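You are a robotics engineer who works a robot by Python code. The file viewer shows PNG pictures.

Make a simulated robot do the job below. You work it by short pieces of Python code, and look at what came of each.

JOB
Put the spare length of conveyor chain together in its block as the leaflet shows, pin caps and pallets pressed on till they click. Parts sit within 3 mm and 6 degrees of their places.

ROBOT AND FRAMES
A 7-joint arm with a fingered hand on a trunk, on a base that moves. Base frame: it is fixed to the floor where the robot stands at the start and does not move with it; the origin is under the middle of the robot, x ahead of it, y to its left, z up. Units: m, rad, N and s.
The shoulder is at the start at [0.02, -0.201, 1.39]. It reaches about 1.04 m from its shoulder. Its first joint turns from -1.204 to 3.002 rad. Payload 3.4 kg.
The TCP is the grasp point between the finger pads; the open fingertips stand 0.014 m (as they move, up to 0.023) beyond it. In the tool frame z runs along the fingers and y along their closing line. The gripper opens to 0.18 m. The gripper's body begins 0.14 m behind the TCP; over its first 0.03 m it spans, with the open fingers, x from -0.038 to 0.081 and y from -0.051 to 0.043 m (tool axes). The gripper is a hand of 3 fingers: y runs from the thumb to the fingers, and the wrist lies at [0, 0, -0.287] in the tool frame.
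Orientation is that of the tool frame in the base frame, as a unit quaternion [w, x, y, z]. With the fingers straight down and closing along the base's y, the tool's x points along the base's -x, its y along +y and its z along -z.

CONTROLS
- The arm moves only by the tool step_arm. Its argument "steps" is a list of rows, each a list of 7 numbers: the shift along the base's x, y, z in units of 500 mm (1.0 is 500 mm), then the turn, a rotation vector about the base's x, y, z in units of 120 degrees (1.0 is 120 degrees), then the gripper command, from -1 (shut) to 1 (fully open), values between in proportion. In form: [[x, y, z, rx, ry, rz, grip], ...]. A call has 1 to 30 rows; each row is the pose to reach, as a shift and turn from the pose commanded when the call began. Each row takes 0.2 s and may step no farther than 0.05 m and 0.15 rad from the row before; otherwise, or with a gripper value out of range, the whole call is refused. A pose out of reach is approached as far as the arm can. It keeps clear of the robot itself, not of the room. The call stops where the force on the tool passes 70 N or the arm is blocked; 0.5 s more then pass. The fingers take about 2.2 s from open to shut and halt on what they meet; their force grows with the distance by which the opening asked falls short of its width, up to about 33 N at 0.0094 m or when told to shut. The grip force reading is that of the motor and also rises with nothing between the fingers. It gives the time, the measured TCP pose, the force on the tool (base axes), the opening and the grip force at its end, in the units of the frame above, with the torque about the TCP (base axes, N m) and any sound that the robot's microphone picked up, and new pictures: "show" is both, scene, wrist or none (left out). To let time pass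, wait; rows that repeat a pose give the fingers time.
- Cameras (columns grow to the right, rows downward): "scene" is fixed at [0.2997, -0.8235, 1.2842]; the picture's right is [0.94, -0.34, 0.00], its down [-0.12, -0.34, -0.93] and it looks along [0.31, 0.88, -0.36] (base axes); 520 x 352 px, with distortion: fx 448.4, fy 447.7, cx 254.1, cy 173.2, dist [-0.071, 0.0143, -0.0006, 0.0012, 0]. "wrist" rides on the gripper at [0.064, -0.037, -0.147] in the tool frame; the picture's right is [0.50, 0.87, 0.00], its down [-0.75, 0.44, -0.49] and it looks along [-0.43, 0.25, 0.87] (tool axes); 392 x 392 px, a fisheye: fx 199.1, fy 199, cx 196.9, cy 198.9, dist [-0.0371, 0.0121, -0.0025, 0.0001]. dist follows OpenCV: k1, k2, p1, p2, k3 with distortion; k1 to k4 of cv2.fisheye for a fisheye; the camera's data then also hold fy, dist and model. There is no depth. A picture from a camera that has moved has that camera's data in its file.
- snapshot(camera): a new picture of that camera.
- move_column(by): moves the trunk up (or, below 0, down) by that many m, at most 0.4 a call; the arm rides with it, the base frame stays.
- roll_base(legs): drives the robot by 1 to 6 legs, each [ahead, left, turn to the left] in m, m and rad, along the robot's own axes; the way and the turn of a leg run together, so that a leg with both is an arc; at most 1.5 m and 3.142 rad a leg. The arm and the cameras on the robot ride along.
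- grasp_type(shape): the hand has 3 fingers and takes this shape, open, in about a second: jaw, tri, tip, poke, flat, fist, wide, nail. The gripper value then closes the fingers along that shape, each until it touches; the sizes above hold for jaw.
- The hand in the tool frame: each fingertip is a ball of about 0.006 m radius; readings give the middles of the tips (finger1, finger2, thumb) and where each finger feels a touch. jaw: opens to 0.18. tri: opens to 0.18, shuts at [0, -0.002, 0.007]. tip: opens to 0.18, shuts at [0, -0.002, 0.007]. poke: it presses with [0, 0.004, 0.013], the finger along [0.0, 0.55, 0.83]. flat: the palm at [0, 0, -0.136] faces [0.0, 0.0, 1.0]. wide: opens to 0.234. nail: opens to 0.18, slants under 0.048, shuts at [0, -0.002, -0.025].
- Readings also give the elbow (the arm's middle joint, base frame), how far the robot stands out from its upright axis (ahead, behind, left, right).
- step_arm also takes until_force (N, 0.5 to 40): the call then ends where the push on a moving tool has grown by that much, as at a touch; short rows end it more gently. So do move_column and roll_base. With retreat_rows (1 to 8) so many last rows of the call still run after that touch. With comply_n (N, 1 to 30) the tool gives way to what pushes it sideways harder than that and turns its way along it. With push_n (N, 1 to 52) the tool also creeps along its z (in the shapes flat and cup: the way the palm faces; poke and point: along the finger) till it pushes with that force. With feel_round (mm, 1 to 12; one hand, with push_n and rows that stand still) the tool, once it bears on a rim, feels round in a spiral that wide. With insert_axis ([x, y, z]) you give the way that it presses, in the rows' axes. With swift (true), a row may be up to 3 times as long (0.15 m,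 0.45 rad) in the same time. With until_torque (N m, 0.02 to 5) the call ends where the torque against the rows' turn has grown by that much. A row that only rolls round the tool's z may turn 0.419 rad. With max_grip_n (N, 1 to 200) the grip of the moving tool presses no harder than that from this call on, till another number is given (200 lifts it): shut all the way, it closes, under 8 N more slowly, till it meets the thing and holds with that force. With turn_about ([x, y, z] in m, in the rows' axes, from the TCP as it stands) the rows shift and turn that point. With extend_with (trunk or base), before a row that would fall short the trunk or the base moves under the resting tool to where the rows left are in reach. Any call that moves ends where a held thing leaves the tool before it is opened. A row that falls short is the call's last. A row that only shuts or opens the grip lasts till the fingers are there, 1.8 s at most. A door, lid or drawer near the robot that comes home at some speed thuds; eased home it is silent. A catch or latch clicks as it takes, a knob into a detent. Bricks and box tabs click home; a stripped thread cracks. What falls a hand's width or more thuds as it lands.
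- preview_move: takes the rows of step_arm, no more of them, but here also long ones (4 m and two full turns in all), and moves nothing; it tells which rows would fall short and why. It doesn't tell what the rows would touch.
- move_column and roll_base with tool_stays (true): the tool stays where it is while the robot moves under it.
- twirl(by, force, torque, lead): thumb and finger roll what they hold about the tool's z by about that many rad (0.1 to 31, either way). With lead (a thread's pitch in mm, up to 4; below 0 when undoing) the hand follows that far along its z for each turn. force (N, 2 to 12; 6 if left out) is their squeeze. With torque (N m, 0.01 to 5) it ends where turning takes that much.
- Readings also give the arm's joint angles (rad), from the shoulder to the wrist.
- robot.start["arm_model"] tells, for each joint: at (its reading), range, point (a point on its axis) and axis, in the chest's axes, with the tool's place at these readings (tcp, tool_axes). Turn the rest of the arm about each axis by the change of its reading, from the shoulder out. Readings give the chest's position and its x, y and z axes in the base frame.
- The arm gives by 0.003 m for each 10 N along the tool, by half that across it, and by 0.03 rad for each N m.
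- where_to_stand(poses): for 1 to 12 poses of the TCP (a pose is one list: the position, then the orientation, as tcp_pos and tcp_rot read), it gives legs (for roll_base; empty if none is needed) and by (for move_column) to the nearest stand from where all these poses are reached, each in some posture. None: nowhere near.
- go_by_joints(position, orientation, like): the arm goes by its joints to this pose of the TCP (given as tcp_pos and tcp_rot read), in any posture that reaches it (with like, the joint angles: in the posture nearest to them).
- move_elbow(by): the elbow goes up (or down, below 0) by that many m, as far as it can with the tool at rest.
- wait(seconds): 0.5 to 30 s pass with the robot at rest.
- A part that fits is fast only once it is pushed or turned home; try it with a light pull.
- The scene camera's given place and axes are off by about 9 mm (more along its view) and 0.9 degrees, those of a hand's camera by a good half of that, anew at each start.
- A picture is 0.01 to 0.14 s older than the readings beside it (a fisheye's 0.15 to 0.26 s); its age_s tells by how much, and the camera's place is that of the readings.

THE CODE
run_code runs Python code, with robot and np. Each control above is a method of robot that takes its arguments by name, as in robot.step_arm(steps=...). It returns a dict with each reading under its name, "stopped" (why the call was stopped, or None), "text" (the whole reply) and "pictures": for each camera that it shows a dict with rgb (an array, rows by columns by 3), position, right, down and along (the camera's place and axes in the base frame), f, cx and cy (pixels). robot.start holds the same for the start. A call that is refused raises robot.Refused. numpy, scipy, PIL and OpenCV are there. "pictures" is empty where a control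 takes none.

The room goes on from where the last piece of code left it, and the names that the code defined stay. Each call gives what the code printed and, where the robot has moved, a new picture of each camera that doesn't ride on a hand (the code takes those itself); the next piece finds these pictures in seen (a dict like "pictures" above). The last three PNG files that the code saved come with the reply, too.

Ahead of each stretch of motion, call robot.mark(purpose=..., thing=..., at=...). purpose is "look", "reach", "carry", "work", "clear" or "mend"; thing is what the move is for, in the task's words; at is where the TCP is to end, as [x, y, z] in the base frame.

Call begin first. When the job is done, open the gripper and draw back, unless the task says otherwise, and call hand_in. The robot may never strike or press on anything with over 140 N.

Request:
begin()

```text
The code runs in /workdir/runs/start0.
time: 0.0
tcp_pos: [0.3223, -0.392, 1.1078]
tcp_rot: [0.0, -0.001, 1.0, 0.001]
ft_force: [0.7, -0.7, 1.0]
ft_torque: [0.0, -0.01, -0.03]
opening: 0.1796
finger_force: 0.1
shape: jaw
fingertips: [[0.0828, 0.048, 0.007], [-0.0827, 0.0481, 0.0064], [0.0, -0.0957, 0.0076]]
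joint angles: [0.073, 1.983, -0.326, 2.152, -1.344, 1.154, 2.021]
elbow: [0.04, -0.5605, 1.535]
trunk travel left (down, up): [-0.496, 0.046]
robot x, y, heading: [-0.0022, -0.0019, 0.002]
stands out: [0.414, 0.256, 0.236, 0.648]
chest position: [0.0022, -0.008, 1.3891]
chest axes: [[1.0, 0.0, -0.0026], [0.0, 1.0, 0.0058], [0.0026, -0.0058, 1.0]]
at 0 s; pictures: scene
```

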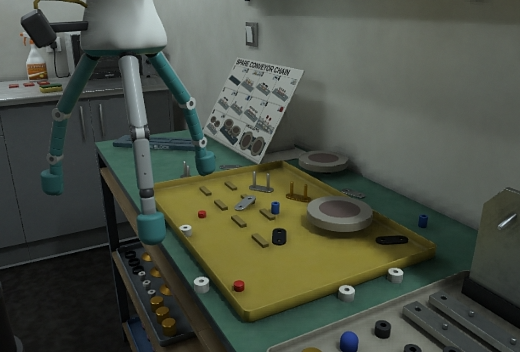

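```python
import cv2, json
from PIL import Image
print({k:(v if k not in('pictures',) else None) for k,v in robot.start.items()})
s=robot.snapshot(camera='scene'); w=robot.snapshot(camera='wrist')
print(s.keys()); print(s['text'])
ps=s['pictures']['scene']; pw=w['pictures']['wrist']
print({k:v for k,v in ps.items() if k!='rgb'}); print({k:v for k,v in pw.items() if k!='rgb'})
def up(img,name,k=3,box=None):
    if box: img=img[box[1]:box[3],box[0]:box[2]]
    Image.fromarray(cv2.resize(np.ascontiguousarray(img),None,fx=k,fy=k,interpolation=cv2.INTER_CUBIC)).save(name)
up(ps['rgb'],'s.png',3); up(pw['rgb'],'w.png',3)
up(ps['rgb'],'l.png',8,(195,50,315,170))
```

```text
{'stopped': None, 'text': 'time: 0.0\ntcp_pos: [0.3223, -0.392, 1.1078]\ntcp_rot: [0.0, -0.001, 1.0, 0.001]\nft_force: [0.7, -0.7, 1.0]\nft_torque: [0.0, -0.01, -0.03]\nopening: 0.1796\nfinger_force: 0.1\nshape: jaw\nfingertips: [[0.0828, 0.048, 0.007], [-0.0827, 0.0481, 0.0064], [0.0, -0.0957, 0.0076]]\njoint angles: [0.073, 1.983, -0.326, 2.152, -1.344, 1.154, 2.021]\nelbow: [0.04, -0.5605, 1.535]\ntrunk travel left (down, up): [-0.496, 0.046]\nrobot x, y, heading: [-0.0022, -0.0019, 0.002]\nstands out: [0.414, 0.256, 0.236, 0.648]\nchest position: [0.0022, -0.008, 1.3891]\nchest axes: [[1.0, 0.0, -0.0026], [0.0, 1.0, 0.0058], [0.0026, -0.0058, 1.0]]', 'time': 0.0, 'tcp_pos': [0.3223, -0.392, 1.1078], 'tcp_rot': [0.0, -0.001, 1.0, 0.001], 'ft_force': [0.7, -0.7, 1.0], 'ft_torque': [0.0, -0.01, -0.03], 'opening': 0.1796, 'finger_force': 0.1, 'shape': 'jaw', 'fingertips': [[0.0828, 0.048, 0.007], [-0.0827, 0.0481, 0.0064], [0.0, -0.0957, 0.0076]], 'joint angles': [0.073, 1.983, -0.326, 2.152, -1.344, 1.154, 2.021], 'elbow': [0.04, -0.5605, 1.535], 'trunk travel left (down, up)': [-0.496, 0.046], 'robot x, y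, heading': [-0.0022, -0.0019, 0.002], 'stands out': [0.414, 0.256, 0.236, 0.648], 'chest position': [0.0022, -0.008, 1.3891], 'chest axes': [[1.0, 0.0, -0.0026], [0.0, 1.0, 0.0058], [0.0026, -0.0058, 1.0]], 'pictures': None, 'arm_model': {'at': [0.07348, 1.98252, -0.32568, 2.15129, -1.34321, 1.15384, 2.02022], 'range': [[-1.15192, 2.96706], [-0.40143, 2.56563], [-2.56563, 2.56563], [0.03491, 2.51327], [-2.86234, 2.86234], [-2.00713, 2.00713], [-3.00197, 3.00197]], 'point': [[0.0183, -0.118, 0.0013], [0.0183, -0.1929, 0.0017], [0.0148, -0.2984, 0.0484], [0.0378, -0.5488, 0.1502], [0.1477, -0.5309, 0.111], [0.3181, -0.3762, 0.0121], [0.3183, -0.3768, -0.0429]], 'axis': [[0.0, -1.0, 0.0058], [-0.9972, -0.0004, -0.0747], [-0.0299, -0.9141, 0.4044], [0.2542, 0.3844, 0.8875], [0.8247, 0.3932, -0.4065], [-0.4348, 0.9005, -0.0111], [0.0033, -0.0108, -0.9999]], 'slides': [False, False, False, False, False, False, False], 'tcp': [0.319, -0.3793, -0.2751], 'tool_axes': [[-1.0, -0.0004, -0.0033], [-0.0003, 0.9999, -0.0108], [0.0033, -0.0108, -0.9999]]}}
dict_keys(['stopped', 'text', 'taken', 'pictures'])
taken
{'position': array([ 0.2997, -0.8235,  1.2842]), 'right': array([ 0.9418, -0.3361,  0.    ]), 'down': array([-0.1217, -0.3409, -0.9322]), 'along': array([ 0.3133,  0.878 , -0.362 ]), 'f': 448.4, 'cx': 254.1, 'cy': 173.2, 'fy': 447.7, 'dist': array([-0.071 ,  0.0143, -0.0006,  0.0012,  0.    ]), 'model': 'radial', 'age_s': 0.104}
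{'position': array([ 0.2583, -0.4303,  1.2564]), 'right': array([-5.001e-01,  8.659e-01,  1.000e-04]), 'down': array([0.7535, 0.4351, 0.4929]), 'along': array([ 0.4268,  0.2465, -0.8701]), 'f': 199.1, 'cx': 196.9, 'cy': 198.9, 'fy': 199.0, 'dist': array([-0.0371,  0.0121, -0.0025,  0.0001]), 'model': 'fisheye', 'age_s': 0.165}
at 0 s; pictures: s.png, w.png, l.png
```

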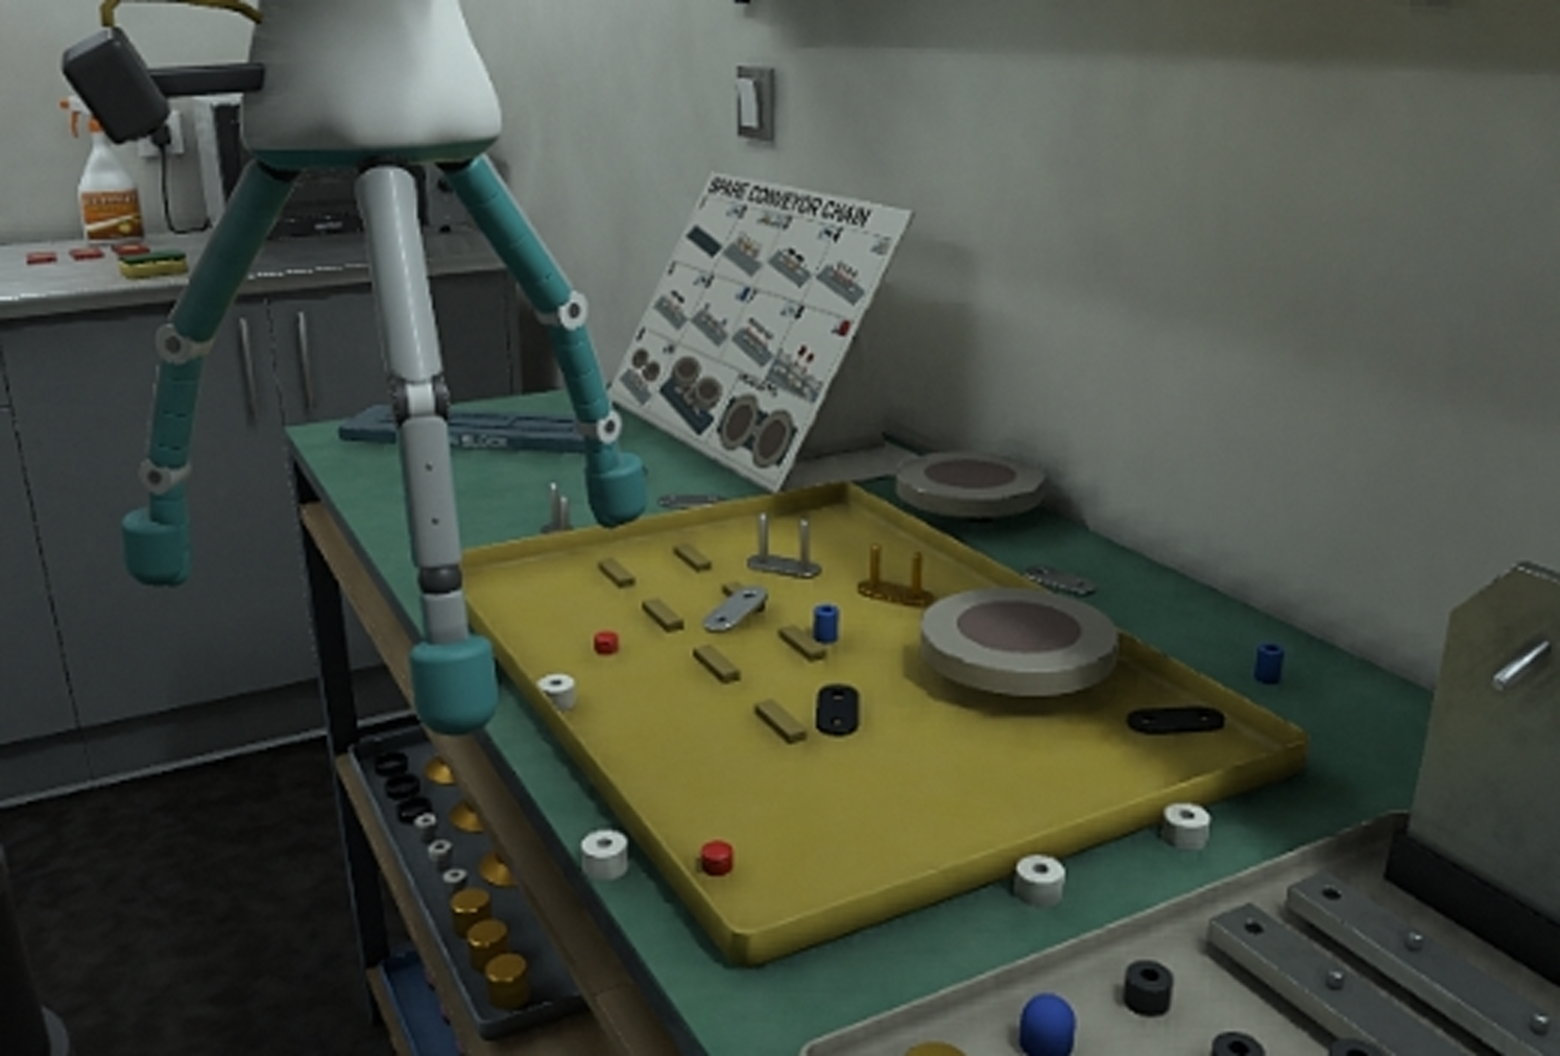

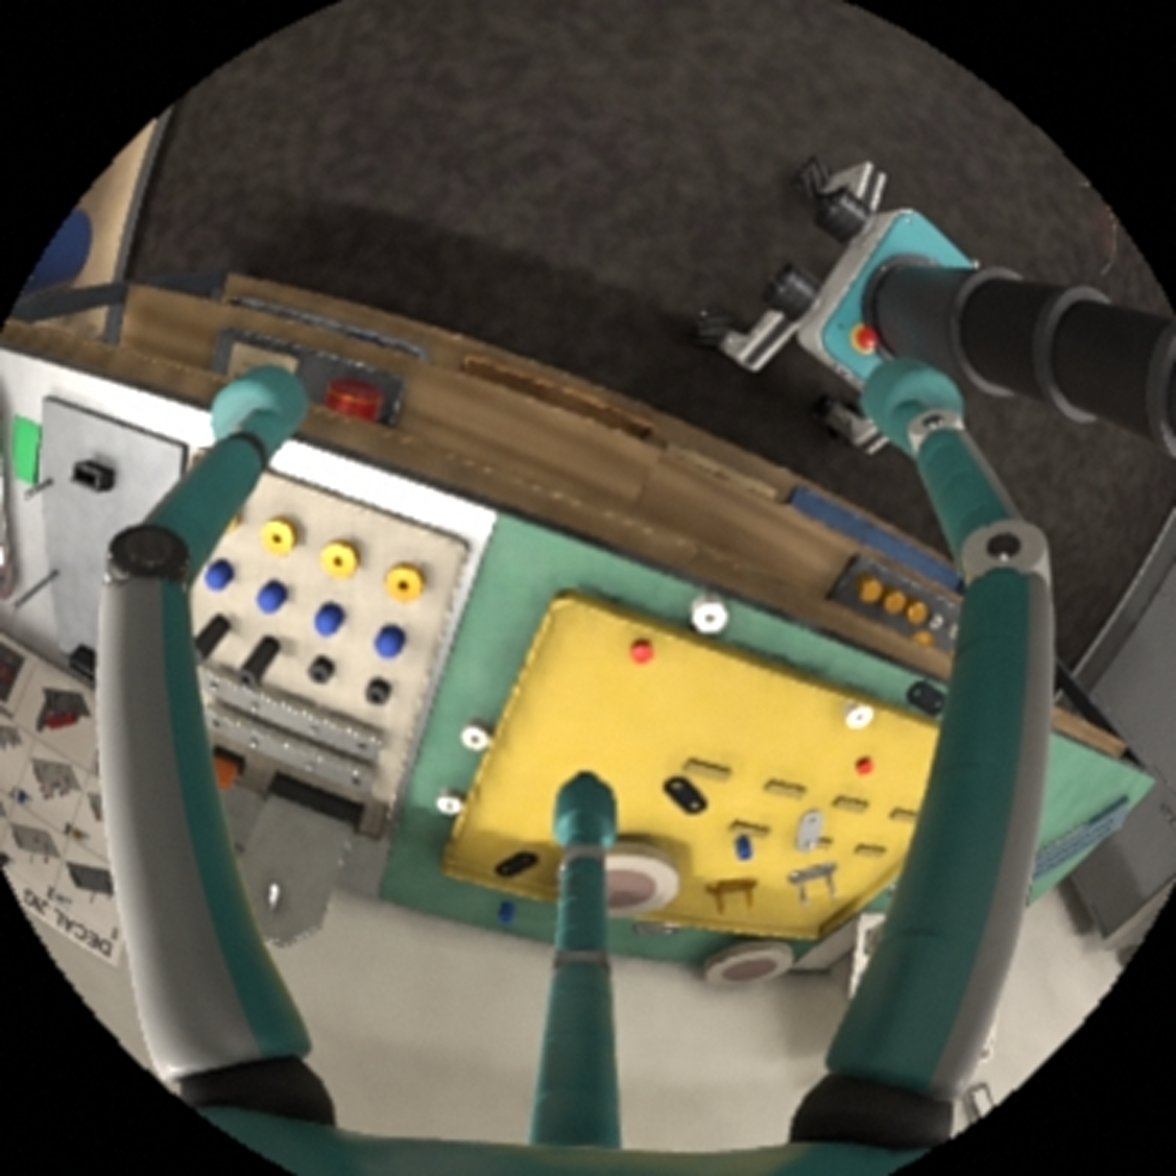

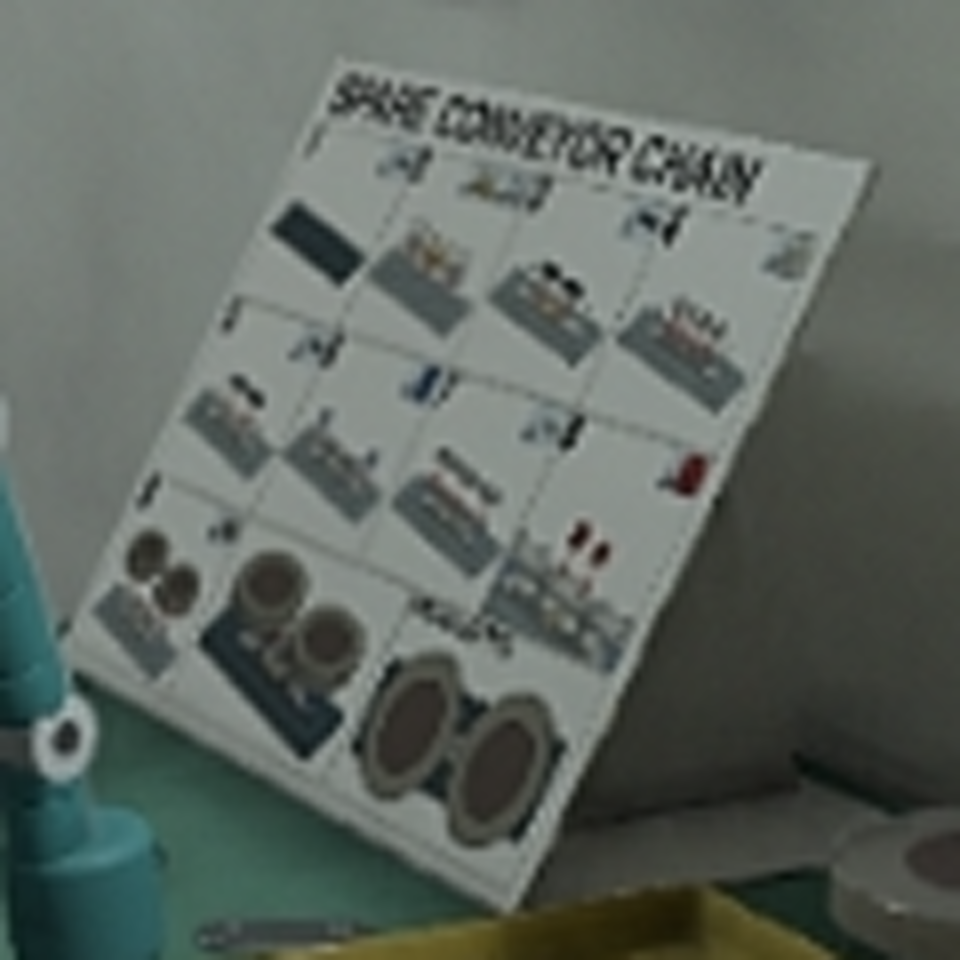

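```python
from scipy.spatial.transform import Rotation as Rot
np.set_printoptions(precision=4,suppress=True,linewidth=150)
def Kmat(p): return np.array([[p['f'],0,p['cx']],[0,p['fy'],p['cy']],[0,0,1.]])
def Rm(p): return np.stack([p['right'],p['down'],p['along']],1).astype(float)
def ray(p,uv):
    uv=np.array(uv,float).reshape(-1,1,2)
    if p['model']=='fisheye':
        x=(uv[:,0,0]-p['cx'])/p['f']; y=(uv[:,0,1]-p['cy'])/p['fy']
        td=np.hypot(x,y); th=td.copy(); k=p['dist']
        for i in range(20): th=td/(1+k[0]*th**2+k[1]*th**4+k[2]*th**6+k[3]*th**8)
        s=np.sin(th)/np.maximum(td,1e-9)
        d=np.stack([x*s,y*s,np.cos(th)],1)
    else:
        n=cv2.undistortPoints(uv,Kmat(p),np.array(p['dist'],float))[:,0]
        d=np.c_[n,np.ones(len(n))]; d/=np.linalg.norm(d,axis=1)[:,None]
    d=d@Rm(p).T
    return d[0] if len(d)==1 else d
def proj(p,X):
    X=np.array(X,float); one=X.ndim==1
    c=(X.reshape(-1,3)-p['position'])@Rm(p)
    if p['model']=='fisheye':
        r=np.hypot(c[:,0],c[:,1]); th=np.arctan2(r,c[:,2]); k=p['dist']
        td=th*(1+k[0]*th**2+k[1]*th**4+k[2]*th**6+k[3]*th**8)
        s=td/np.maximum(r,1e-12)
        uv=np.stack([p['cx']+p['f']*c[:,0]*s,p['cy']+p['fy']*c[:,1]*s],1)
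    else:
        x=c[:,0]/c[:,2]; y=c[:,1]/c[:,2]; r2=x*x+y*y; k1,k2,p1,p2,k3=p['dist']
        f=1+k1*r2+k2*r2*r2+k3*r2**3
        xd=x*f+2*p1*x*y+p2*(r2+2*x*x); yd=y*f+p1*(r2+2*y*y)+2*p2*x*y
        uv=np.stack([p['cx']+p['f']*xd,p['cy']+p['fy']*yd],1)
    return uv[0] if one else uv
def onz(p,uv,z):
    d=ray(p,uv); 
    if d.ndim==1: return p['position']+d*(z-p['position'][2])/d[2]
    return p['position']+d*((z-p['position'][2])/d[:,2])[:,None]
def tri(obs):
    A=np.zeros((3,3)); b=np.zeros(3); L=[]
    for p,uv in obs:
        d=ray(p,uv); M=np.eye(3)-np.outer(d,d); A+=M; b+=M@p['position']; L.append((M,p['position']))
    X=np.linalg.solve(A,b)
    return X,[round(float(np.linalg.norm(M@(X-o)))*1000,1) for M,o in L]
def u(x,y,k=3,o=(0,0)): return ((x+.5)/k-.5+o[0],(y+.5)/k-.5+o[1])
pairs={'red1':((716,852),(641,651)),'red2':((606,640),(865,766)),'wh1':((604,843),(709,614)),'wh2':((557,683),(859,716)),'wh3':((1040,866),(474,736)),'wh4':((1186,814),(448,803)),
'blk1':((838,708),(686,795)),'blk2':((1175,719),(517,864)),'blue1':((826,622),(743,847)),'blue2':((1269,662),(507,912)),'silv':((736,608),(809,831)),'pal2':((970,470),(750,966)),'pal1':((1020,625),(630,885)),
'tray':((742,938),(562,595)),'tray2':((1303,738),(447,868))}
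for k,(a,b) in pairs.items(): print(k,*tri([(ps,u(*a)),(pw,u(*b))]))
```

```text
red1 [ 0.4724 -0.2622  0.8696] [1.8, 1.8]
red2 [0.4869 0.0359 0.8539] [1.4, 1.4]
wh1 [ 0.4185 -0.2343  0.8689] [2.6, 2.6]
wh2 [ 0.4366 -0.0332  0.8616] [0.3, 0.3]
wh3 [ 0.6172 -0.3422  0.8791] [2.0, 2.0]
wh4 [ 0.7144 -0.3297  0.8806] [0.9, 0.9]
blk1 [ 0.6011 -0.1232  0.86  ] [0.8, 0.8]
blk2 [ 0.7874 -0.2212  0.8677] [0.5, 0.5]
blue1 [ 0.635  -0.0203  0.8706] [2.0, 2.0]
blue2 [ 0.8839 -0.1898  0.876 ] [1.2, 1.2]
silv [0.5898 0.0456 0.8603] [2.6, 2.6]
pal2 [0.853  0.179  0.8945] [0.9, 0.9]
pal1 [ 0.7437 -0.1003  0.8834] [1.5, 1.5]
tray [ 0.4579 -0.3416  0.8762] [3.8, 3.8]
tray2 [ 0.8249 -0.2902  0.8826] [1.1, 1.1]
at 0 s; pictures: none, as the robot has not moved
```

```python
for k,a in {'blockL':(340,437),'blockR':(590,452),'blockback':(375,408),'leafBL':(612,392),'leafBR':(778,490),'tablecorner':(287,428),'pin':(555,530),'plate':(690,500),'plate2':(1060,580)}.items(): print(k,onz(ps,u(*a),0.85))
# average several stills for less noise
def avg(cam,n=8):
    L=[robot.snapshot(camera=cam)['pictures'][cam] for i in range(n)]
    p=dict(L[-1]); p['rgb']=np.mean([l['rgb'].astype(float) for l in L],0).round().astype(np.uint8); p['std']=np.std([l['rgb'].astype(float) for l in L],0).mean(); return p
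ps=avg('scene'); print(ps['std']); pw=avg('wrist'); print(pw['std']); ps0=ps; pw0=pw
def topview(p,z,xr,yr,res=0.001,name=None,grid=0.05,gain=1):
    # image: up = +x , left = +y
    xs=np.arange(xr[1],xr[0],-res); ys=np.arange(yr[1],yr[0],-res)
    X,Y=np.meshgrid(xs,ys,indexing='ij')
    uv=proj(p,np.c_[X.ravel(),Y.ravel(),np.full(X.size,z)]).reshape(X.shape+(2,)).astype(np.float32)
    im=cv2.remap(p['rgb'],uv[...,0],uv[...,1],cv2.INTER_CUBIC)
    if gain!=1: im=(255*(im/255.)**(1/gain)).astype(np.uint8)
    if grid:
        for x in np.arange(np.ceil(xr[0]/grid)*grid,xr[1],grid):
            r=int(round((xr[1]-x)/res)); cv2.line(im,(0,r),(12,r),(255,0,255),1); cv2.putText(im,'%.3f'%x,(14,r+4),0,0.4,(255,0,255),1)
            for y in np.arange(np.ceil(yr[0]/grid)*grid,yr[1],grid):
                c=int(round((yr[1]-y)/res)); cv2.drawMarker(im,(c,r),(255,0,255),cv2.MARKER_CROSS,5,1)
        for y in np.arange(np.ceil(yr[0]/grid)*grid,yr[1],grid):
            c=int(round((yr[1]-y)/res)); cv2.putText(im,'%.3f'%y,(c-18,14),0,0.4,(255,0,255),1)
    if name: Image.fromarray(im).save(name)
    return im
topview(ps,0.855,(0.3,1.0),(-0.5,0.7),0.001,'t.png',0.1,1.3)
up(ps['rgb'],'l.png',8,(90,120,260,200))
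up(ps['rgb'],'l2.png',6,(160,140,420,270))
```

```text
blockL [0.3313 0.6154 0.85  ]
blockR [0.5732 0.4734 0.85  ]
blockback [0.3759 0.7158 0.85  ]
leafBL [0.6483 0.6874 0.85  ]
leafBR [0.7156 0.3005 0.85  ]
tablecorner [0.2775 0.6698 0.85  ]
pin [0.4956 0.2695 0.85  ]
plate [0.6292 0.3023 0.85  ]
plate2 [0.8553 0.0253 0.85  ]
0.6907200697613651
3.24179635558606
at 0 s; pictures: t.png, l.png, l2.png
```

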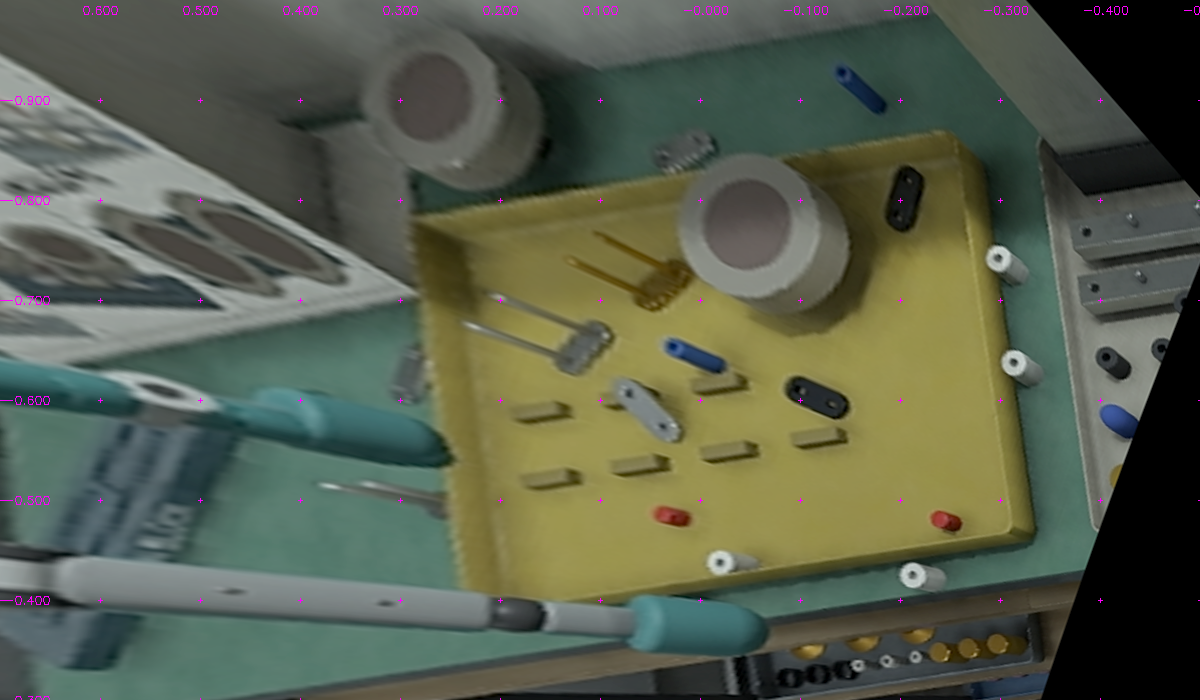

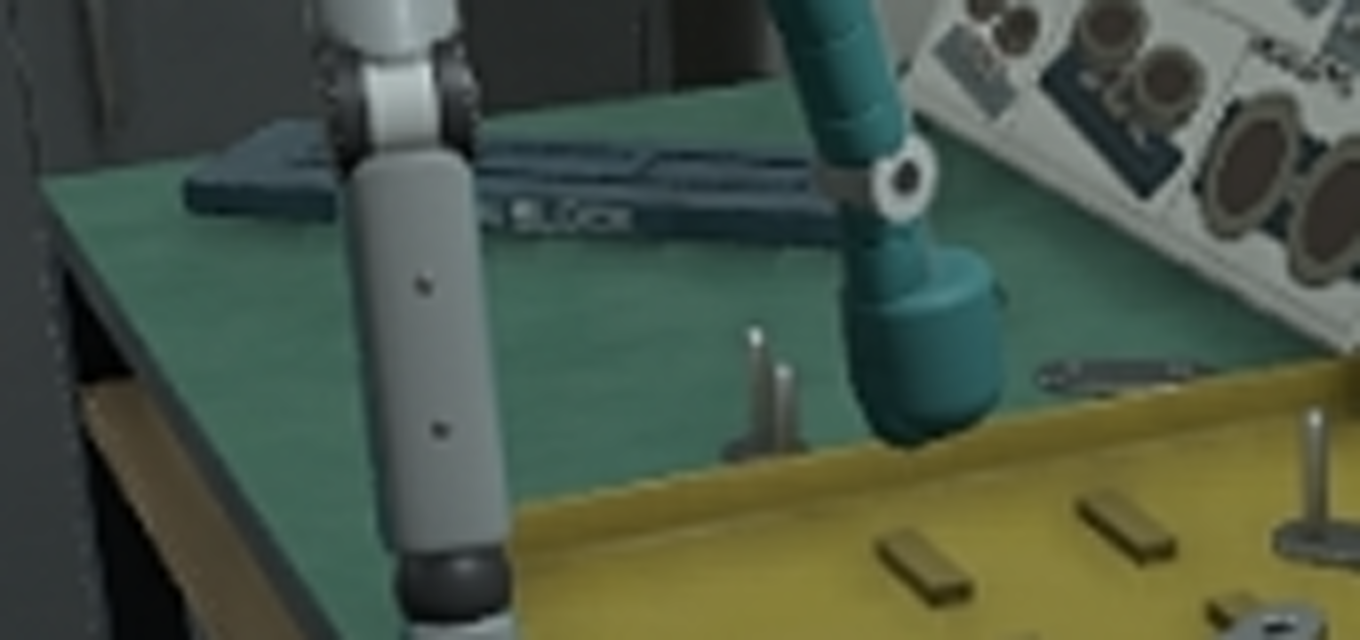

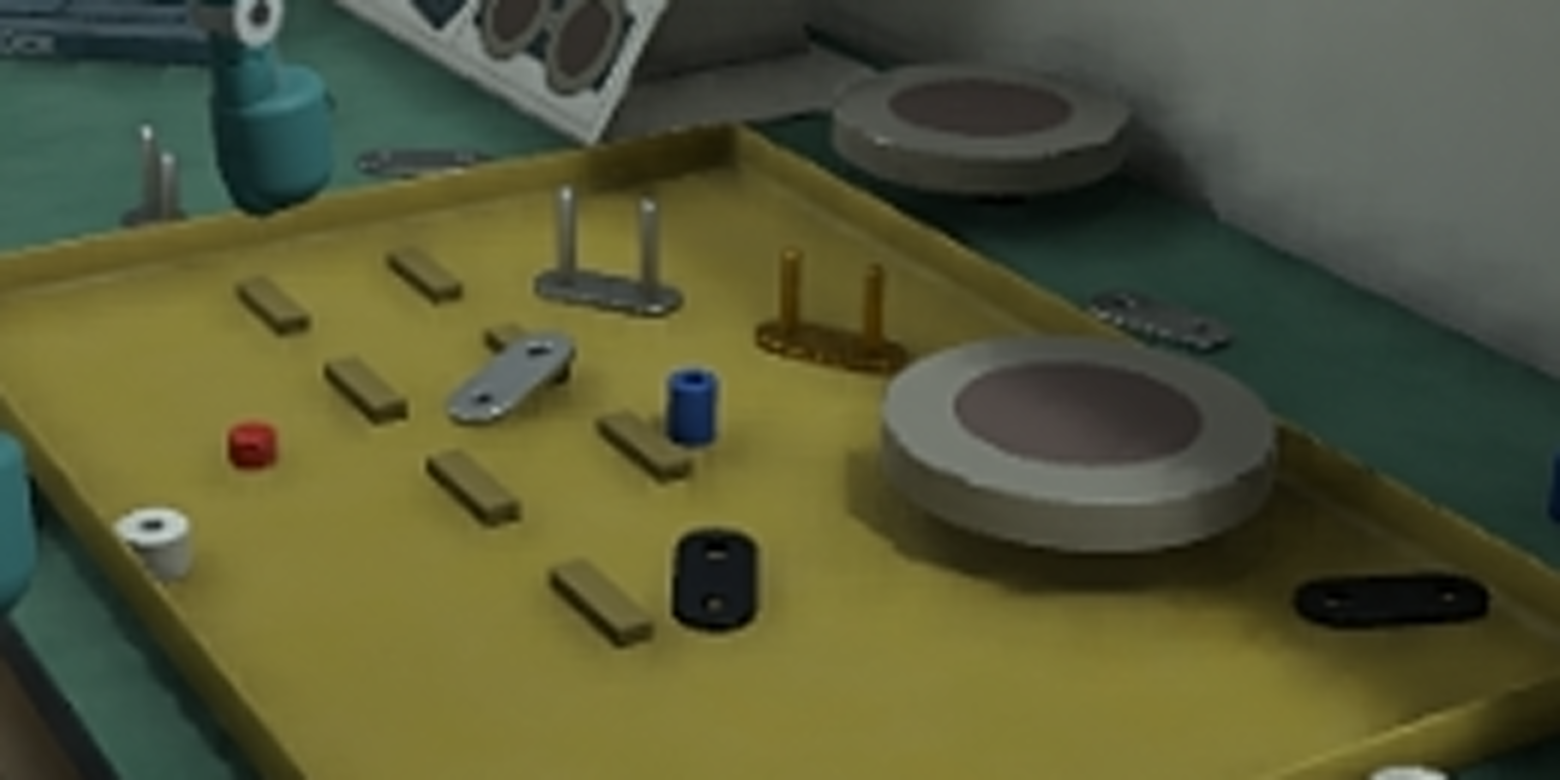

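```python
a=topview(pw,0.06,(-0.4,0.8),(-0.6,0.6),0.0015,'t.png',0.1,1.5)
topview(pw,0.855,(0.25,1.0),(-0.6,0.7),0.001,'t2.png',0.1,1.0)
def qdown(yaw):
    R=Rot.from_euler('z',yaw)*Rot.from_quat([0,1,0,0]); x,y,z,w=R.as_quat(); return [w,x,y,z]
pts=[(0.884,-0.19),(0.853,0.179),(0.855,0.025),(0.714,-0.33),(0.617,-0.342),(0.4185,-0.234),(0.4366,-0.033),(0.40,0.62),(0.55,0.53),(0.5,0.27),(0.37,0.05)]
for yaw in (0,0.8,1.57):
    r=robot.where_to_stand(poses=[[x,y,0.865]+qdown(yaw) for x,y in pts]); print(r['text'])
# rectified leaflet
src=np.float32([u(337,58,8,(195,50)),u(875,160,8,(195,50)),u(510,912,8,(195,50)),u(50,660,8,(195,50))])
H=cv2.getPerspectiveTransform(src,np.float32([[0,0],[1400,0],[1400,1000],[0,1000]]))
Image.fromarray(cv2.warpPerspective((255*(ps['rgb']/170.).clip(0,1)).astype(np.uint8),H,(1400,1000),flags=cv2.INTER_LANCZOS4)).save('l.png')
```

```text
legs: [[0.075, 0.075, 0.0], [0.0, 0.0, 1.571]]
by: 0.0
legs: [[0.0, 0.075, 0.0], [0.0, 0.0, 0.524]]
by: -0.4
legs: [[0.075, 0.075, 0.0], [0.0, 0.0, 1.571]]
by: 0.0
at 0 s; pictures: scene, t.png, t2.png, l.png
```

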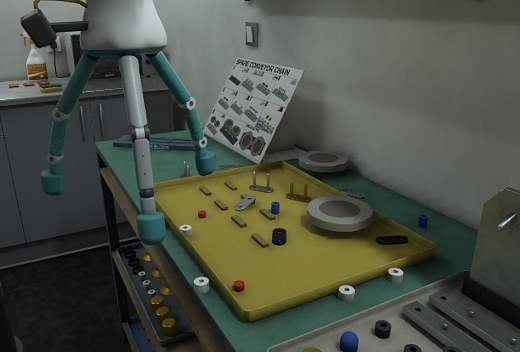

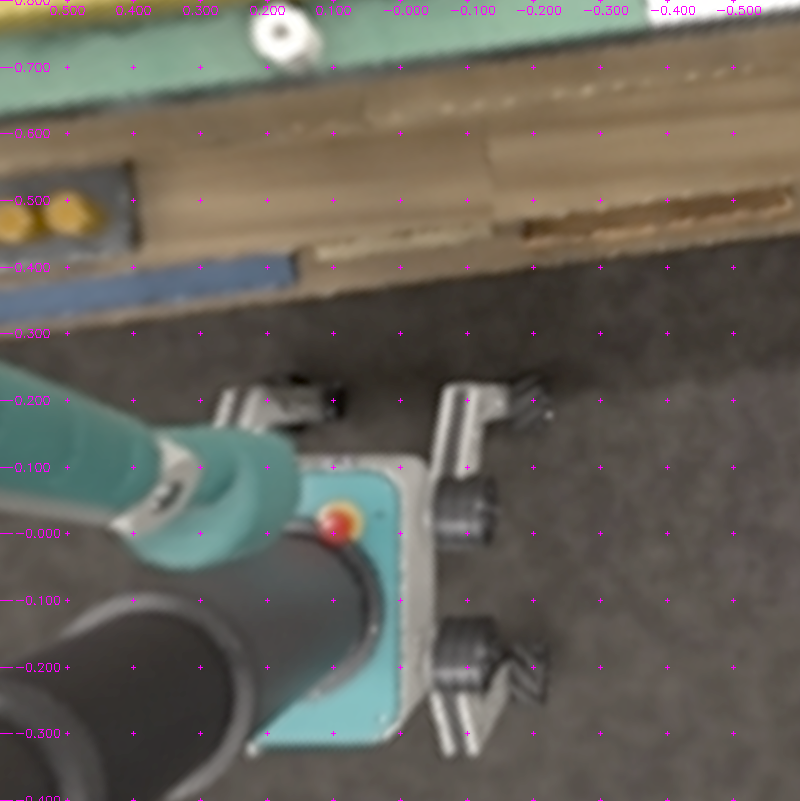

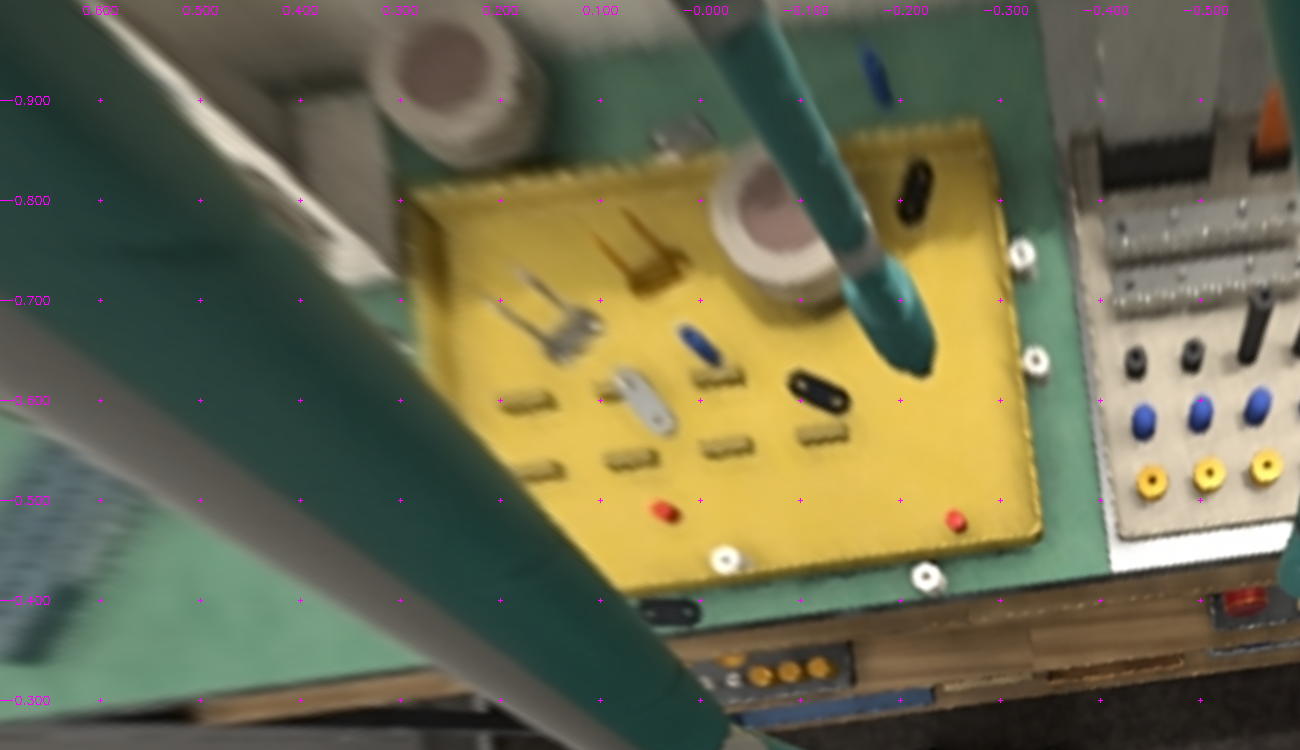

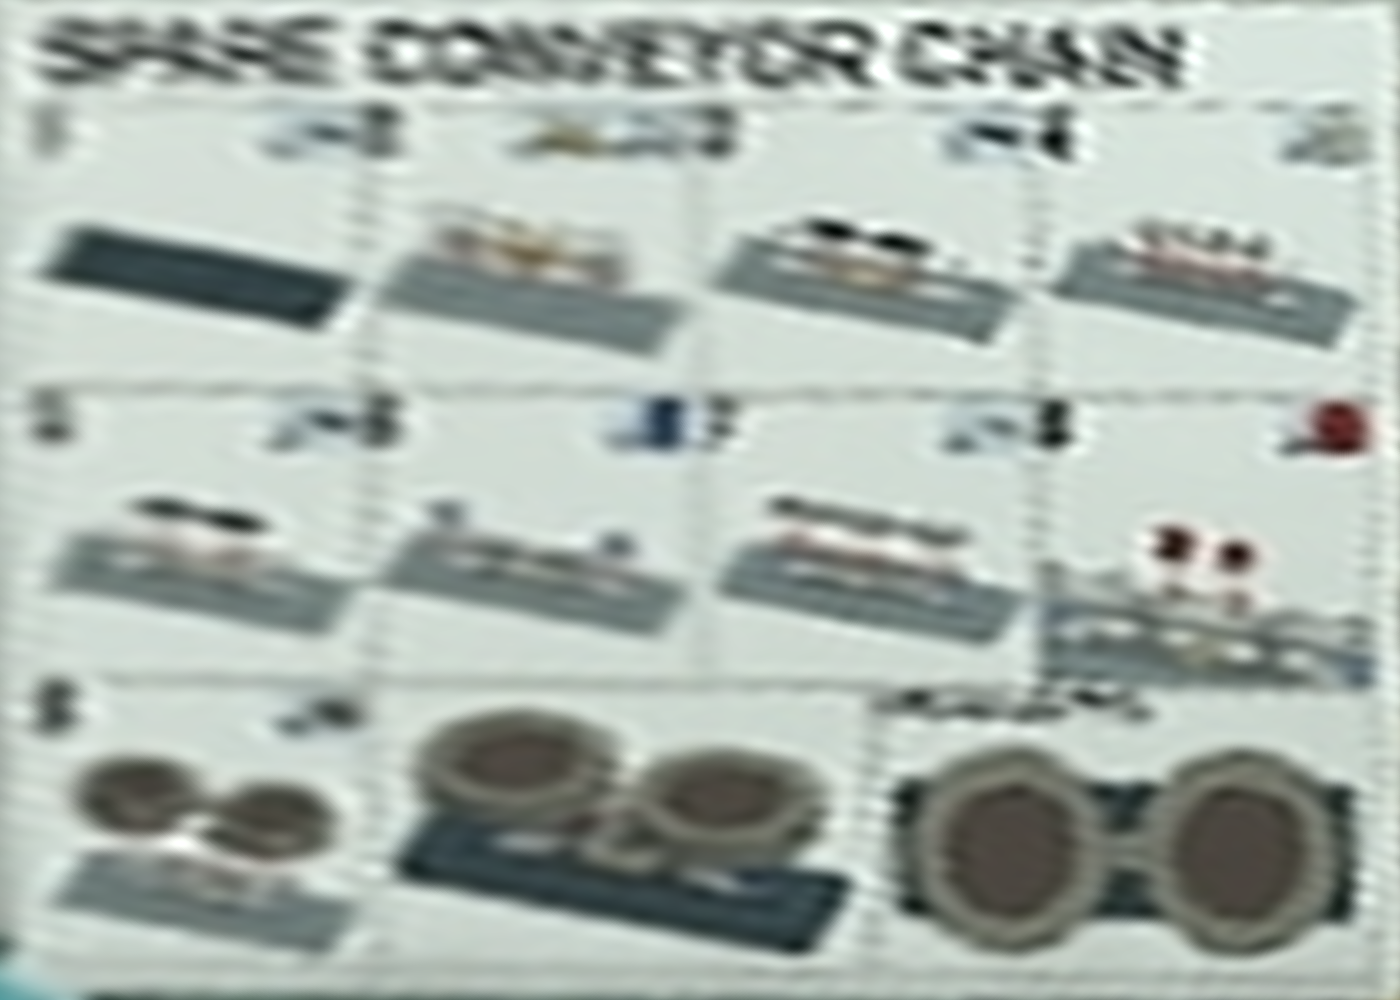

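```python
AM=robot.start['arm_model']; q0=np.array(AM['at']); AP=np.array(AM['point']); AX=np.array(AM['axis']); AX/=np.linalg.norm(AX,axis=1)[:,None]; RNG=np.array(AM['range'])
T0=np.array(AM['tcp']); R0=Rot.from_matrix(np.array(AM['tool_axes']).T).as_matrix()
def rod(a,t):
    K=np.array([[0,-a[2],a[1]],[a[2],0,-a[0]],[-a[1],a[0],0]]); return np.eye(3)+np.sin(t)*K+(1-np.cos(t))*K@K
def fk(q):
    R=np.eye(3); t=np.zeros(3); P=[];A=[]
    for i in range(7):
        P.append(R@AP[i]+t); A.append(R@AX[i])
        Ri=rod(AX[i],q[i]-q0[i]); t=t+R@(AP[i]-Ri@AP[i]); R=R@Ri
    return R@T0+t,R@R0,np.array(P),np.array(A)
def ik(p,R,q,it=60):
    q=q.copy(); mid=RNG.mean(1); half=(RNG[:,1]-RNG[:,0])/2
    for i in range(it):
        pp,RR,P,A=fk(q); e=np.r_[p-pp,0.3*Rot.from_matrix(R@RR.T).as_rotvec()]
        J=np.r_[np.cross(A,pp-P).T,0.3*A.T]
        Ji=J.T@np.linalg.inv(J@J.T+1e-4*np.eye(6))
        g=-((q-mid)/half)**5*0.1
        dq=Ji@e+(np.eye(7)-Ji@J)@g*(i<it-10); n=np.abs(dq).max()
        q=np.clip(q+dq*min(1,0.3/n),RNG[:,0],RNG[:,1])
    pp,RR,P,A=fk(q)
    return q,np.linalg.norm(p-pp)+0.3*np.linalg.norm(Rot.from_matrix(R@RR.T).as_rotvec()),P
def Rdown(yaw): return (Rot.from_euler('z',yaw)*Rot.from_quat([0,1,0,0])).as_matrix()
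print(np.linalg.norm(AP[3]-AP[1]),np.linalg.norm(AP[5]-AP[3]),np.linalg.norm(AP[5]-AP[1]))
pts=[(0.884,-0.19),(0.853,0.179),(0.855,0.025),(0.714,-0.33),(0.617,-0.342),(0.4185,-0.234),(0.4366,-0.033),(0.39,0.03),(0.40,0.62),(0.55,0.53),(0.5,0.27)]
for (bx,by,h,cz) in [(0.07,0.075,1.571+0.13,1.39),(0.04,0.1,1.3,1.39),(0.02,0.1,1.0,1.35)]:
    print('stand',bx,by,h,cz)
    Rb=Rot.from_euler('z',h).as_matrix(); c=np.array([bx,by,cz])
    sh=c+Rb@AP[1]; print('shoulder',sh)
    for x,y in pts:
        out=''
        for yaw in (0.0,1.57,3.14,-1.57):
            q,e,P=ik(Rb.T@(np.array([x,y,0.865])-c),Rb.T@Rdown(yaw),q0,40)
            out+=' | e%.3f m%.2f j7 %.1f'%(e,np.min(np.minimum(q-RNG[:,0],RNG[:,1]-q)),q[6])
        print((x,y),'d %.3f'%np.linalg.norm(np.array([x,y,0.865+0.287])-sh),out,(c+Rb@P[3]).round(2))
```

```text
0.3861312082699351 0.35697403266904437 0.35154955553947154
stand 0.07 0.075 1.701 1.39
shoulder [0.2589 0.1182 1.3917]
(0.884, -0.19) d 0.737  | e0.000 m0.15 j7 1.1 | e0.000 m0.15 j7 -0.4 | e0.000 m0.15 j7 -2.0 | e0.165 m0.00 j7 -3.0 [ 0.56 -0.09  1.27]
(0.853, 0.179) d 0.644  | e0.000 m0.30 j7 1.6 | e0.000 m0.17 j7 0.3 | e0.000 m0.12 j7 -1.2 | e0.000 m0.16 j7 -2.6 [0.63 0.   1.37]
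(0.855, 0.025) d 0.649  | e0.000 m0.09 j7 1.8 | e0.000 m0.19 j7 0.3 | e0.000 m0.21 j7 -1.3 | e0.000 m0.16 j7 -2.8 [ 0.57 -0.1   1.33]
(0.714, -0.33) d 0.682  | e0.284 m0.00 j7 1.0 | e0.284 m0.00 j7 -0.5 | e0.284 m0.00 j7 -2.1 | e0.266 m0.00 j7 -3.0 [ 0.53 -0.16  1.37]
(0.617, -0.342) d 0.630  | e0.561 m0.00 j7 3.0 | e0.400 m0.00 j7 2.2 | e0.479 m0.00 j7 -2.2 | e0.291 m0.00 j7 -3.0 [ 0.52 -0.16  1.41]
(0.4185, -0.234) d 0.455  | e0.419 m0.00 j7 2.9 | e0.390 m0.00 j7 1.7 | e0.389 m0.00 j7 0.2 | e0.387 m0.00 j7 -1.4 [ 0.52 -0.14  1.51]
(0.4366, -0.033) d 0.335  | e0.142 m0.00 j7 3.0 | e0.078 m0.00 j7 1.9 | e0.082 m0.00 j7 0.4 | e0.087 m0.00 j7 -1.0 [ 0.56 -0.11  1.49]
(0.39, 0.03) d 0.287  | e0.197 m0.00 j7 3.0 | e0.099 m0.00 j7 2.2 | e0.244 m0.00 j7 1.8 | e0.248 m0.00 j7 0.2 [0.64 0.16 1.38]
(0.4, 0.62) d 0.574  | e0.061 m0.00 j7 2.8 | e0.094 m0.00 j7 1.7 | e0.097 m0.00 j7 0.1 | e0.100 m0.00 j7 -1.4 [0.47 0.43 1.48]
(0.55, 0.53) d 0.558  | e0.005 m0.00 j7 3.0 | e0.000 m0.78 j7 1.7 | e0.000 m0.79 j7 0.1 | e0.000 m0.81 j7 -1.5 [0.62 0.21 1.29]
(0.5, 0.27) d 0.372  | e0.154 m0.00 j7 3.0 | e0.000 m0.41 j7 2.3 | e0.000 m0.41 j7 0.7 | e0.000 m0.41 j7 -0.8 [0.63 0.18 1.47]
stand 0.04 0.1 1.3 1.39
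shoulder [0.2308 0.066  1.3917]
(0.884, -0.19) d 0.741  | e0.000 m0.37 j7 0.9 | e0.000 m0.09 j7 -0.4 | e0.000 m0.09 j7 -2.0 | e0.000 m0.50 j7 2.4 [ 0.59 -0.06  1.33]
(0.853, 0.179) d 0.676  | e0.000 m0.83 j7 2.1 | e0.000 m0.83 j7 0.5 | e0.000 m0.83 j7 -1.1 | e0.194 m0.00 j7 3.0 [ 0.61 -0.    1.34]
(0.855, 0.025) d 0.670  | e0.000 m0.88 j7 1.6 | e0.000 m0.79 j7 0.1 | e0.000 m0.71 j7 -1.5 | e0.013 m0.00 j7 3.0 [ 0.61 -0.01  1.41]
(0.714, -0.33) d 0.669  | e0.000 m0.14 j7 1.2 | e0.000 m0.11 j7 -0.3 | e0.000 m0.10 j7 -1.9 | e0.000 m0.04 j7 2.7 [ 0.44 -0.26  1.37]
(0.617, -0.342) d 0.611  | e0.001 m0.00 j7 1.2 | e0.008 m0.00 j7 -0.3 | e0.014 m0.00 j7 -1.9 | e0.011 m0.00 j7 2.7 [ 0.39 -0.29  1.42]
(0.4185, -0.234) d 0.427  | e0.121 m0.00 j7 2.7 | e0.072 m0.00 j7 1.5 | e0.063 m0.00 j7 -0.0 | e0.208 m0.00 j7 3.0 [ 0.39 -0.26  1.52]
(0.4366, -0.033) d 0.331  | e0.000 m0.08 j7 2.8 | e0.000 m0.22 j7 2.0 | e0.000 m0.20 j7 0.7 | e0.707 m0.00 j7 3.0 [ 0.41 -0.16  1.13]
(0.39, 0.03) d 0.290  | e0.000 m0.02 j7 3.0 | e0.000 m0.06 j7 2.5 | e0.000 m0.06 j7 1.0 | e0.703 m0.00 j7 3.0 [ 0.41 -0.14  1.12]
(0.4, 0.62) d 0.627  | e0.247 m0.00 j7 3.0 | e0.267 m0.00 j7 1.6 | e0.267 m0.00 j7 0.1 | e0.323 m0.00 j7 3.0 [0.52 0.3  1.49]
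(0.55, 0.53) d 0.612  | e0.138 m0.00 j7 2.7 | e0.152 m0.00 j7 1.2 | e0.154 m0.00 j7 -0.4 | e0.184 m0.00 j7 3.0 [0.52 0.3  1.49]
(0.5, 0.27) d 0.414  | e0.000 m0.03 j7 3.0 | e0.000 m0.55 j7 1.8 | e0.000 m0.55 j7 0.2 | e0.305 m0.00 j7 3.0 [0.22 0.07 1.01]
stand 0.02 0.1 1.0 1.35
shoulder [0.1922 0.0112 1.3517]
(0.884, -0.19) d 0.748  | e0.004 m0.10 j7 1.2 | e0.003 m0.09 j7 -0.4 | e0.003 m0.09 j7 -1.9 | e0.005 m0.03 j7 2.8 [ 0.54 -0.11  1.23]
(0.853, 0.179) d 0.710  | e0.200 m0.00 j7 1.7 | e0.201 m0.00 j7 0.1 | e0.202 m0.00 j7 -1.4 | e0.207 m0.00 j7 3.0 [0.55 0.11 1.45]
(0.855, 0.025) d 0.692  | e0.000 m0.70 j7 1.9 | e0.000 m0.70 j7 0.3 | e0.000 m0.70 j7 -1.2 | e0.111 m0.00 j7 3.0 [ 0.52 -0.1   1.18]
(0.714, -0.33) d 0.655  | e0.000 m0.34 j7 1.1 | e0.000 m0.28 j7 -0.3 | e0.000 m0.26 j7 -1.8 | e0.000 m0.56 j7 2.4 [ 0.49 -0.23  1.42]
(0.617, -0.342) d 0.587  | e0.000 m0.29 j7 1.3 | e0.000 m0.31 j7 -0.2 | e0.000 m0.33 j7 -1.7 | e0.000 m0.37 j7 2.4 [ 0.44 -0.26  1.46]
(0.4185, -0.234) d 0.389  | e0.000 m0.45 j7 2.6 | e0.000 m0.48 j7 1.0 | e0.000 m0.48 j7 -0.6 | e0.000 m0.23 j7 2.5 [ 0.39 -0.28  1.51]
(0.4366, -0.033) d 0.319  | e0.002 m0.00 j7 3.0 | e0.000 m0.24 j7 1.7 | e0.000 m0.24 j7 0.1 | e0.328 m0.00 j7 3.0 [ 0.26 -0.34  1.21]
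(0.39, 0.03) d 0.282  | e0.095 m0.00 j7 3.0 | e0.000 m0.12 j7 2.0 | e0.000 m0.12 j7 0.4 | e0.581 m0.00 j7 3.0 [ 0.49 -0.23  1.38]
(0.4, 0.62) d 0.674  | e0.375 m0.00 j7 3.0 | e0.407 m0.00 j7 1.6 | e0.407 m0.00 j7 0.1 | e0.499 m0.00 j7 3.0 [0.53 0.16 1.46]
(0.55, 0.53) d 0.661  | e0.270 m0.00 j7 2.8 | e0.272 m0.00 j7 1.2 | e0.272 m0.00 j7 -0.3 | e0.354 m0.00 j7 3.0 [0.54 0.15 1.45]
(0.5, 0.27) d 0.449  | e0.022 m0.00 j7 2.9 | e0.000 m0.04 j7 1.7 | e0.000 m0.04 j7 0.1 | e0.007 m0.00 j7 2.6 [0.53 0.14 1.5 ]
at 0 s; pictures: none, as the robot has not moved
```

```python
import time
seeds=[np.array(s) for s in ([0.5,0.8,0.0,1.4,0,1.2,0],[0.8,0.5,-0.8,1.2,0,1.2,0],[-0.3,0.9,0.8,1.5,-0.5,1.2,0],[0.073,1.6,-0.3,1.8,-1.3,1.15,1.0],[1.2,1.1,-1.2,1.2,-1,1.2,0])]
def best(x,y,z,yaw,st):
    bx,by,h,cz=st; Rb=Rot.from_euler('z',h).as_matrix(); c=np.array([bx,by,cz]); B=None
    for s in seeds:
        q,e,P=ik(Rb.T@(np.array([x,y,z])-c),Rb.T@Rdown(yaw),s,35)
        m=np.min(np.minimum(q-RNG[:,0],RNG[:,1]-q)); sc=m-100*e
        if B is None or sc>B[0]: B=(sc,q,e,m,c+Rb@P[3])
    return B
t=time.time()
for st in [(0.035,0.1,1.15,1.39),(0.025,0.1,1.0,1.3)]:
    print(st)
    for x,y in pts:
        sc,q,e,m,el=best(x,y,0.865,2.0,st); print((x,y),'e%.3f m%.2f'%(e,m),q.round(2),el.round(2))
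print(time.time()-t)
```

```text
(0.035, 0.1, 1.15, 1.39)
(0.884, -0.19) e0.000 m0.39 [ 0.25  1.43 -2.01  0.42  0.21  1.02 -0.9 ] [ 0.57 -0.11  1.31]
(0.853, 0.179) e0.000 m0.70 [ 0.87  1.28 -1.41  0.74 -1.29  1.09  0.09] [ 0.59 -0.01  1.31]
(0.855, 0.025) e0.000 m0.82 [ 0.65  1.52 -1.54  0.86 -0.92  0.92 -0.17] [ 0.58 -0.09  1.35]
(0.714, -0.33) e0.000 m0.28 [ 0.28  1.74 -2.29  1.29  0.79  0.62 -1.66] [ 0.56 -0.15  1.43]
(0.617, -0.342) e0.000 m0.17 [-0.98  0.39  1.4   1.28 -2.11  1.49 -0.68] [ 0.27 -0.29  1.2 ]
(0.4185, -0.234) e0.000 m0.27 [ 0.28  1.88 -2.3   1.95 -1.46 -0.41  0.38] [ 0.54 -0.16  1.48]
(0.4366, -0.033) e0.000 m0.25 [ 0.71  1.92 -1.9   2.26 -2.32  0.56  1.44] [ 0.53 -0.18  1.47]
(0.39, 0.03) e0.000 m0.12 [ 0.64  1.74 -1.74  2.39 -2.44  0.8   1.73] [ 0.56 -0.14  1.42]
(0.4, 0.62) e0.000 m0.81 [ 1.3   0.43 -1.76  0.97 -1.61  1.18  1.29] [0.48 0.3  1.29]
(0.55, 0.53) e0.000 m0.82 [ 1.22  0.75 -1.64  1.05 -1.64  1.18  1.05] [0.55 0.2  1.29]
(0.5, 0.27) e0.000 m0.63 [ 0.91  1.35 -1.48  1.89 -1.9   1.09  1.33] [ 0.59 -0.03  1.33]
(0.025, 0.1, 1.0, 1.3)
(0.884, -0.19) e0.000 m0.37 [ 0.74  1.48 -1.58  0.4  -0.8   1.22 -0.65] [ 0.54 -0.16  1.25]
(0.853, 0.179) e0.000 m0.69 [ 1.18  1.16 -1.43  0.72 -1.5   1.32  0.12] [ 0.58 -0.03  1.24]
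(0.855, 0.025) e0.000 m0.77 [ 0.99  1.44 -1.38  0.86 -1.36  1.23 -0.05] [ 0.55 -0.13  1.26]
(0.714, -0.33) e0.000 m0.61 [ 0.43  1.96 -1.94  1.25 -0.13  0.69 -1.04] [ 0.47 -0.24  1.41]
(0.617, -0.342) e0.000 m0.44 [ 0.53  2.13 -2.1   1.56 -0.15  0.5  -1.13] [ 0.43 -0.26  1.45]
(0.4185, -0.234) e0.000 m0.24 [ 0.52  2.33 -2.24  2.21 -0.54  0.   -0.9 ] [ 0.37 -0.27  1.51]
(0.4366, -0.033) e0.000 m0.16 [ 0.7   2.07 -1.59  2.36 -1.9   0.73  0.99] [ 0.44 -0.27  1.42]
(0.39, 0.03) e0.000 m0.03 [ 0.76  1.88 -1.51  2.49 -2.05  0.96  1.34] [ 0.48 -0.24  1.37]
(0.4, 0.62) e0.000 m0.69 [ 1.44  0.29 -1.78  0.95 -1.52  1.29  1.24] [0.47 0.28 1.25]
(0.55, 0.53) e0.000 m0.70 [ 1.41  0.6  -1.7   1.03 -1.57  1.31  1.  ] [0.54 0.19 1.24]
(0.5, 0.27) e0.000 m0.60 [ 1.15  1.26 -1.48  1.92 -1.79  1.32  1.25] [ 0.57 -0.07  1.25]
3.2884957790374756
at 0 s; pictures: none, as the robot has not moved
```

```python
from scipy.optimize import least_squares
def leafc(v):
    x,y,az,lean,W,Hh=v; e=np.array([np.sin(az),-np.cos(az),0]); n=np.array([np.cos(az),np.sin(az),0]); upv=n*np.sin(lean)+np.array([0,0,np.cos(lean)])
    b=np.array([x,y,0.853]); return np.array([b-e*W/2+upv*Hh,b+e*W/2+upv*Hh,b+e*W/2,b-e*W/2])
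r=least_squares(lambda v:(proj(ps,leafc(v))-src).ravel(),[0.68,0.5,0.13,0.5,0.39,0.3]); print(r.x,r.fun); LC=leafc(r.x); print(LC); leafv=r.x
up((255*(ps['rgb']/255.)**0.6).astype(np.uint8),'l.png',5,(220,0,520,70))
for a in [(247,2),(477,1)]:
    d=ray(ps,a); n=np.array([0.991,0.134,0]); t=(0.92-n@ps['position'])/(n@d); print(ps['position']+t*d)
print(onz(ps,u(1090,530),0.853),onz(ps,u(1430,690),0.86))
```

```text
[0.6702 0.4736 0.2124 0.5373 0.3764 0.2905] [ 0.1293 -0.3709 -0.1102  0.2963  0.1074 -0.0909 -0.1277  0.1157]
[[0.7758 0.6889 1.1026]
 [0.8552 0.321  1.1026]
 [0.7099 0.2896 0.853 ]
 [0.6305 0.6575 0.853 ]]
[0.8291 0.7339 1.281 ]
[ 0.9516 -0.1716  1.2886]
[0.9337 0.105  0.853 ] [ 0.9797 -0.2381  0.86  ]
at 0 s; pictures: l.png
```

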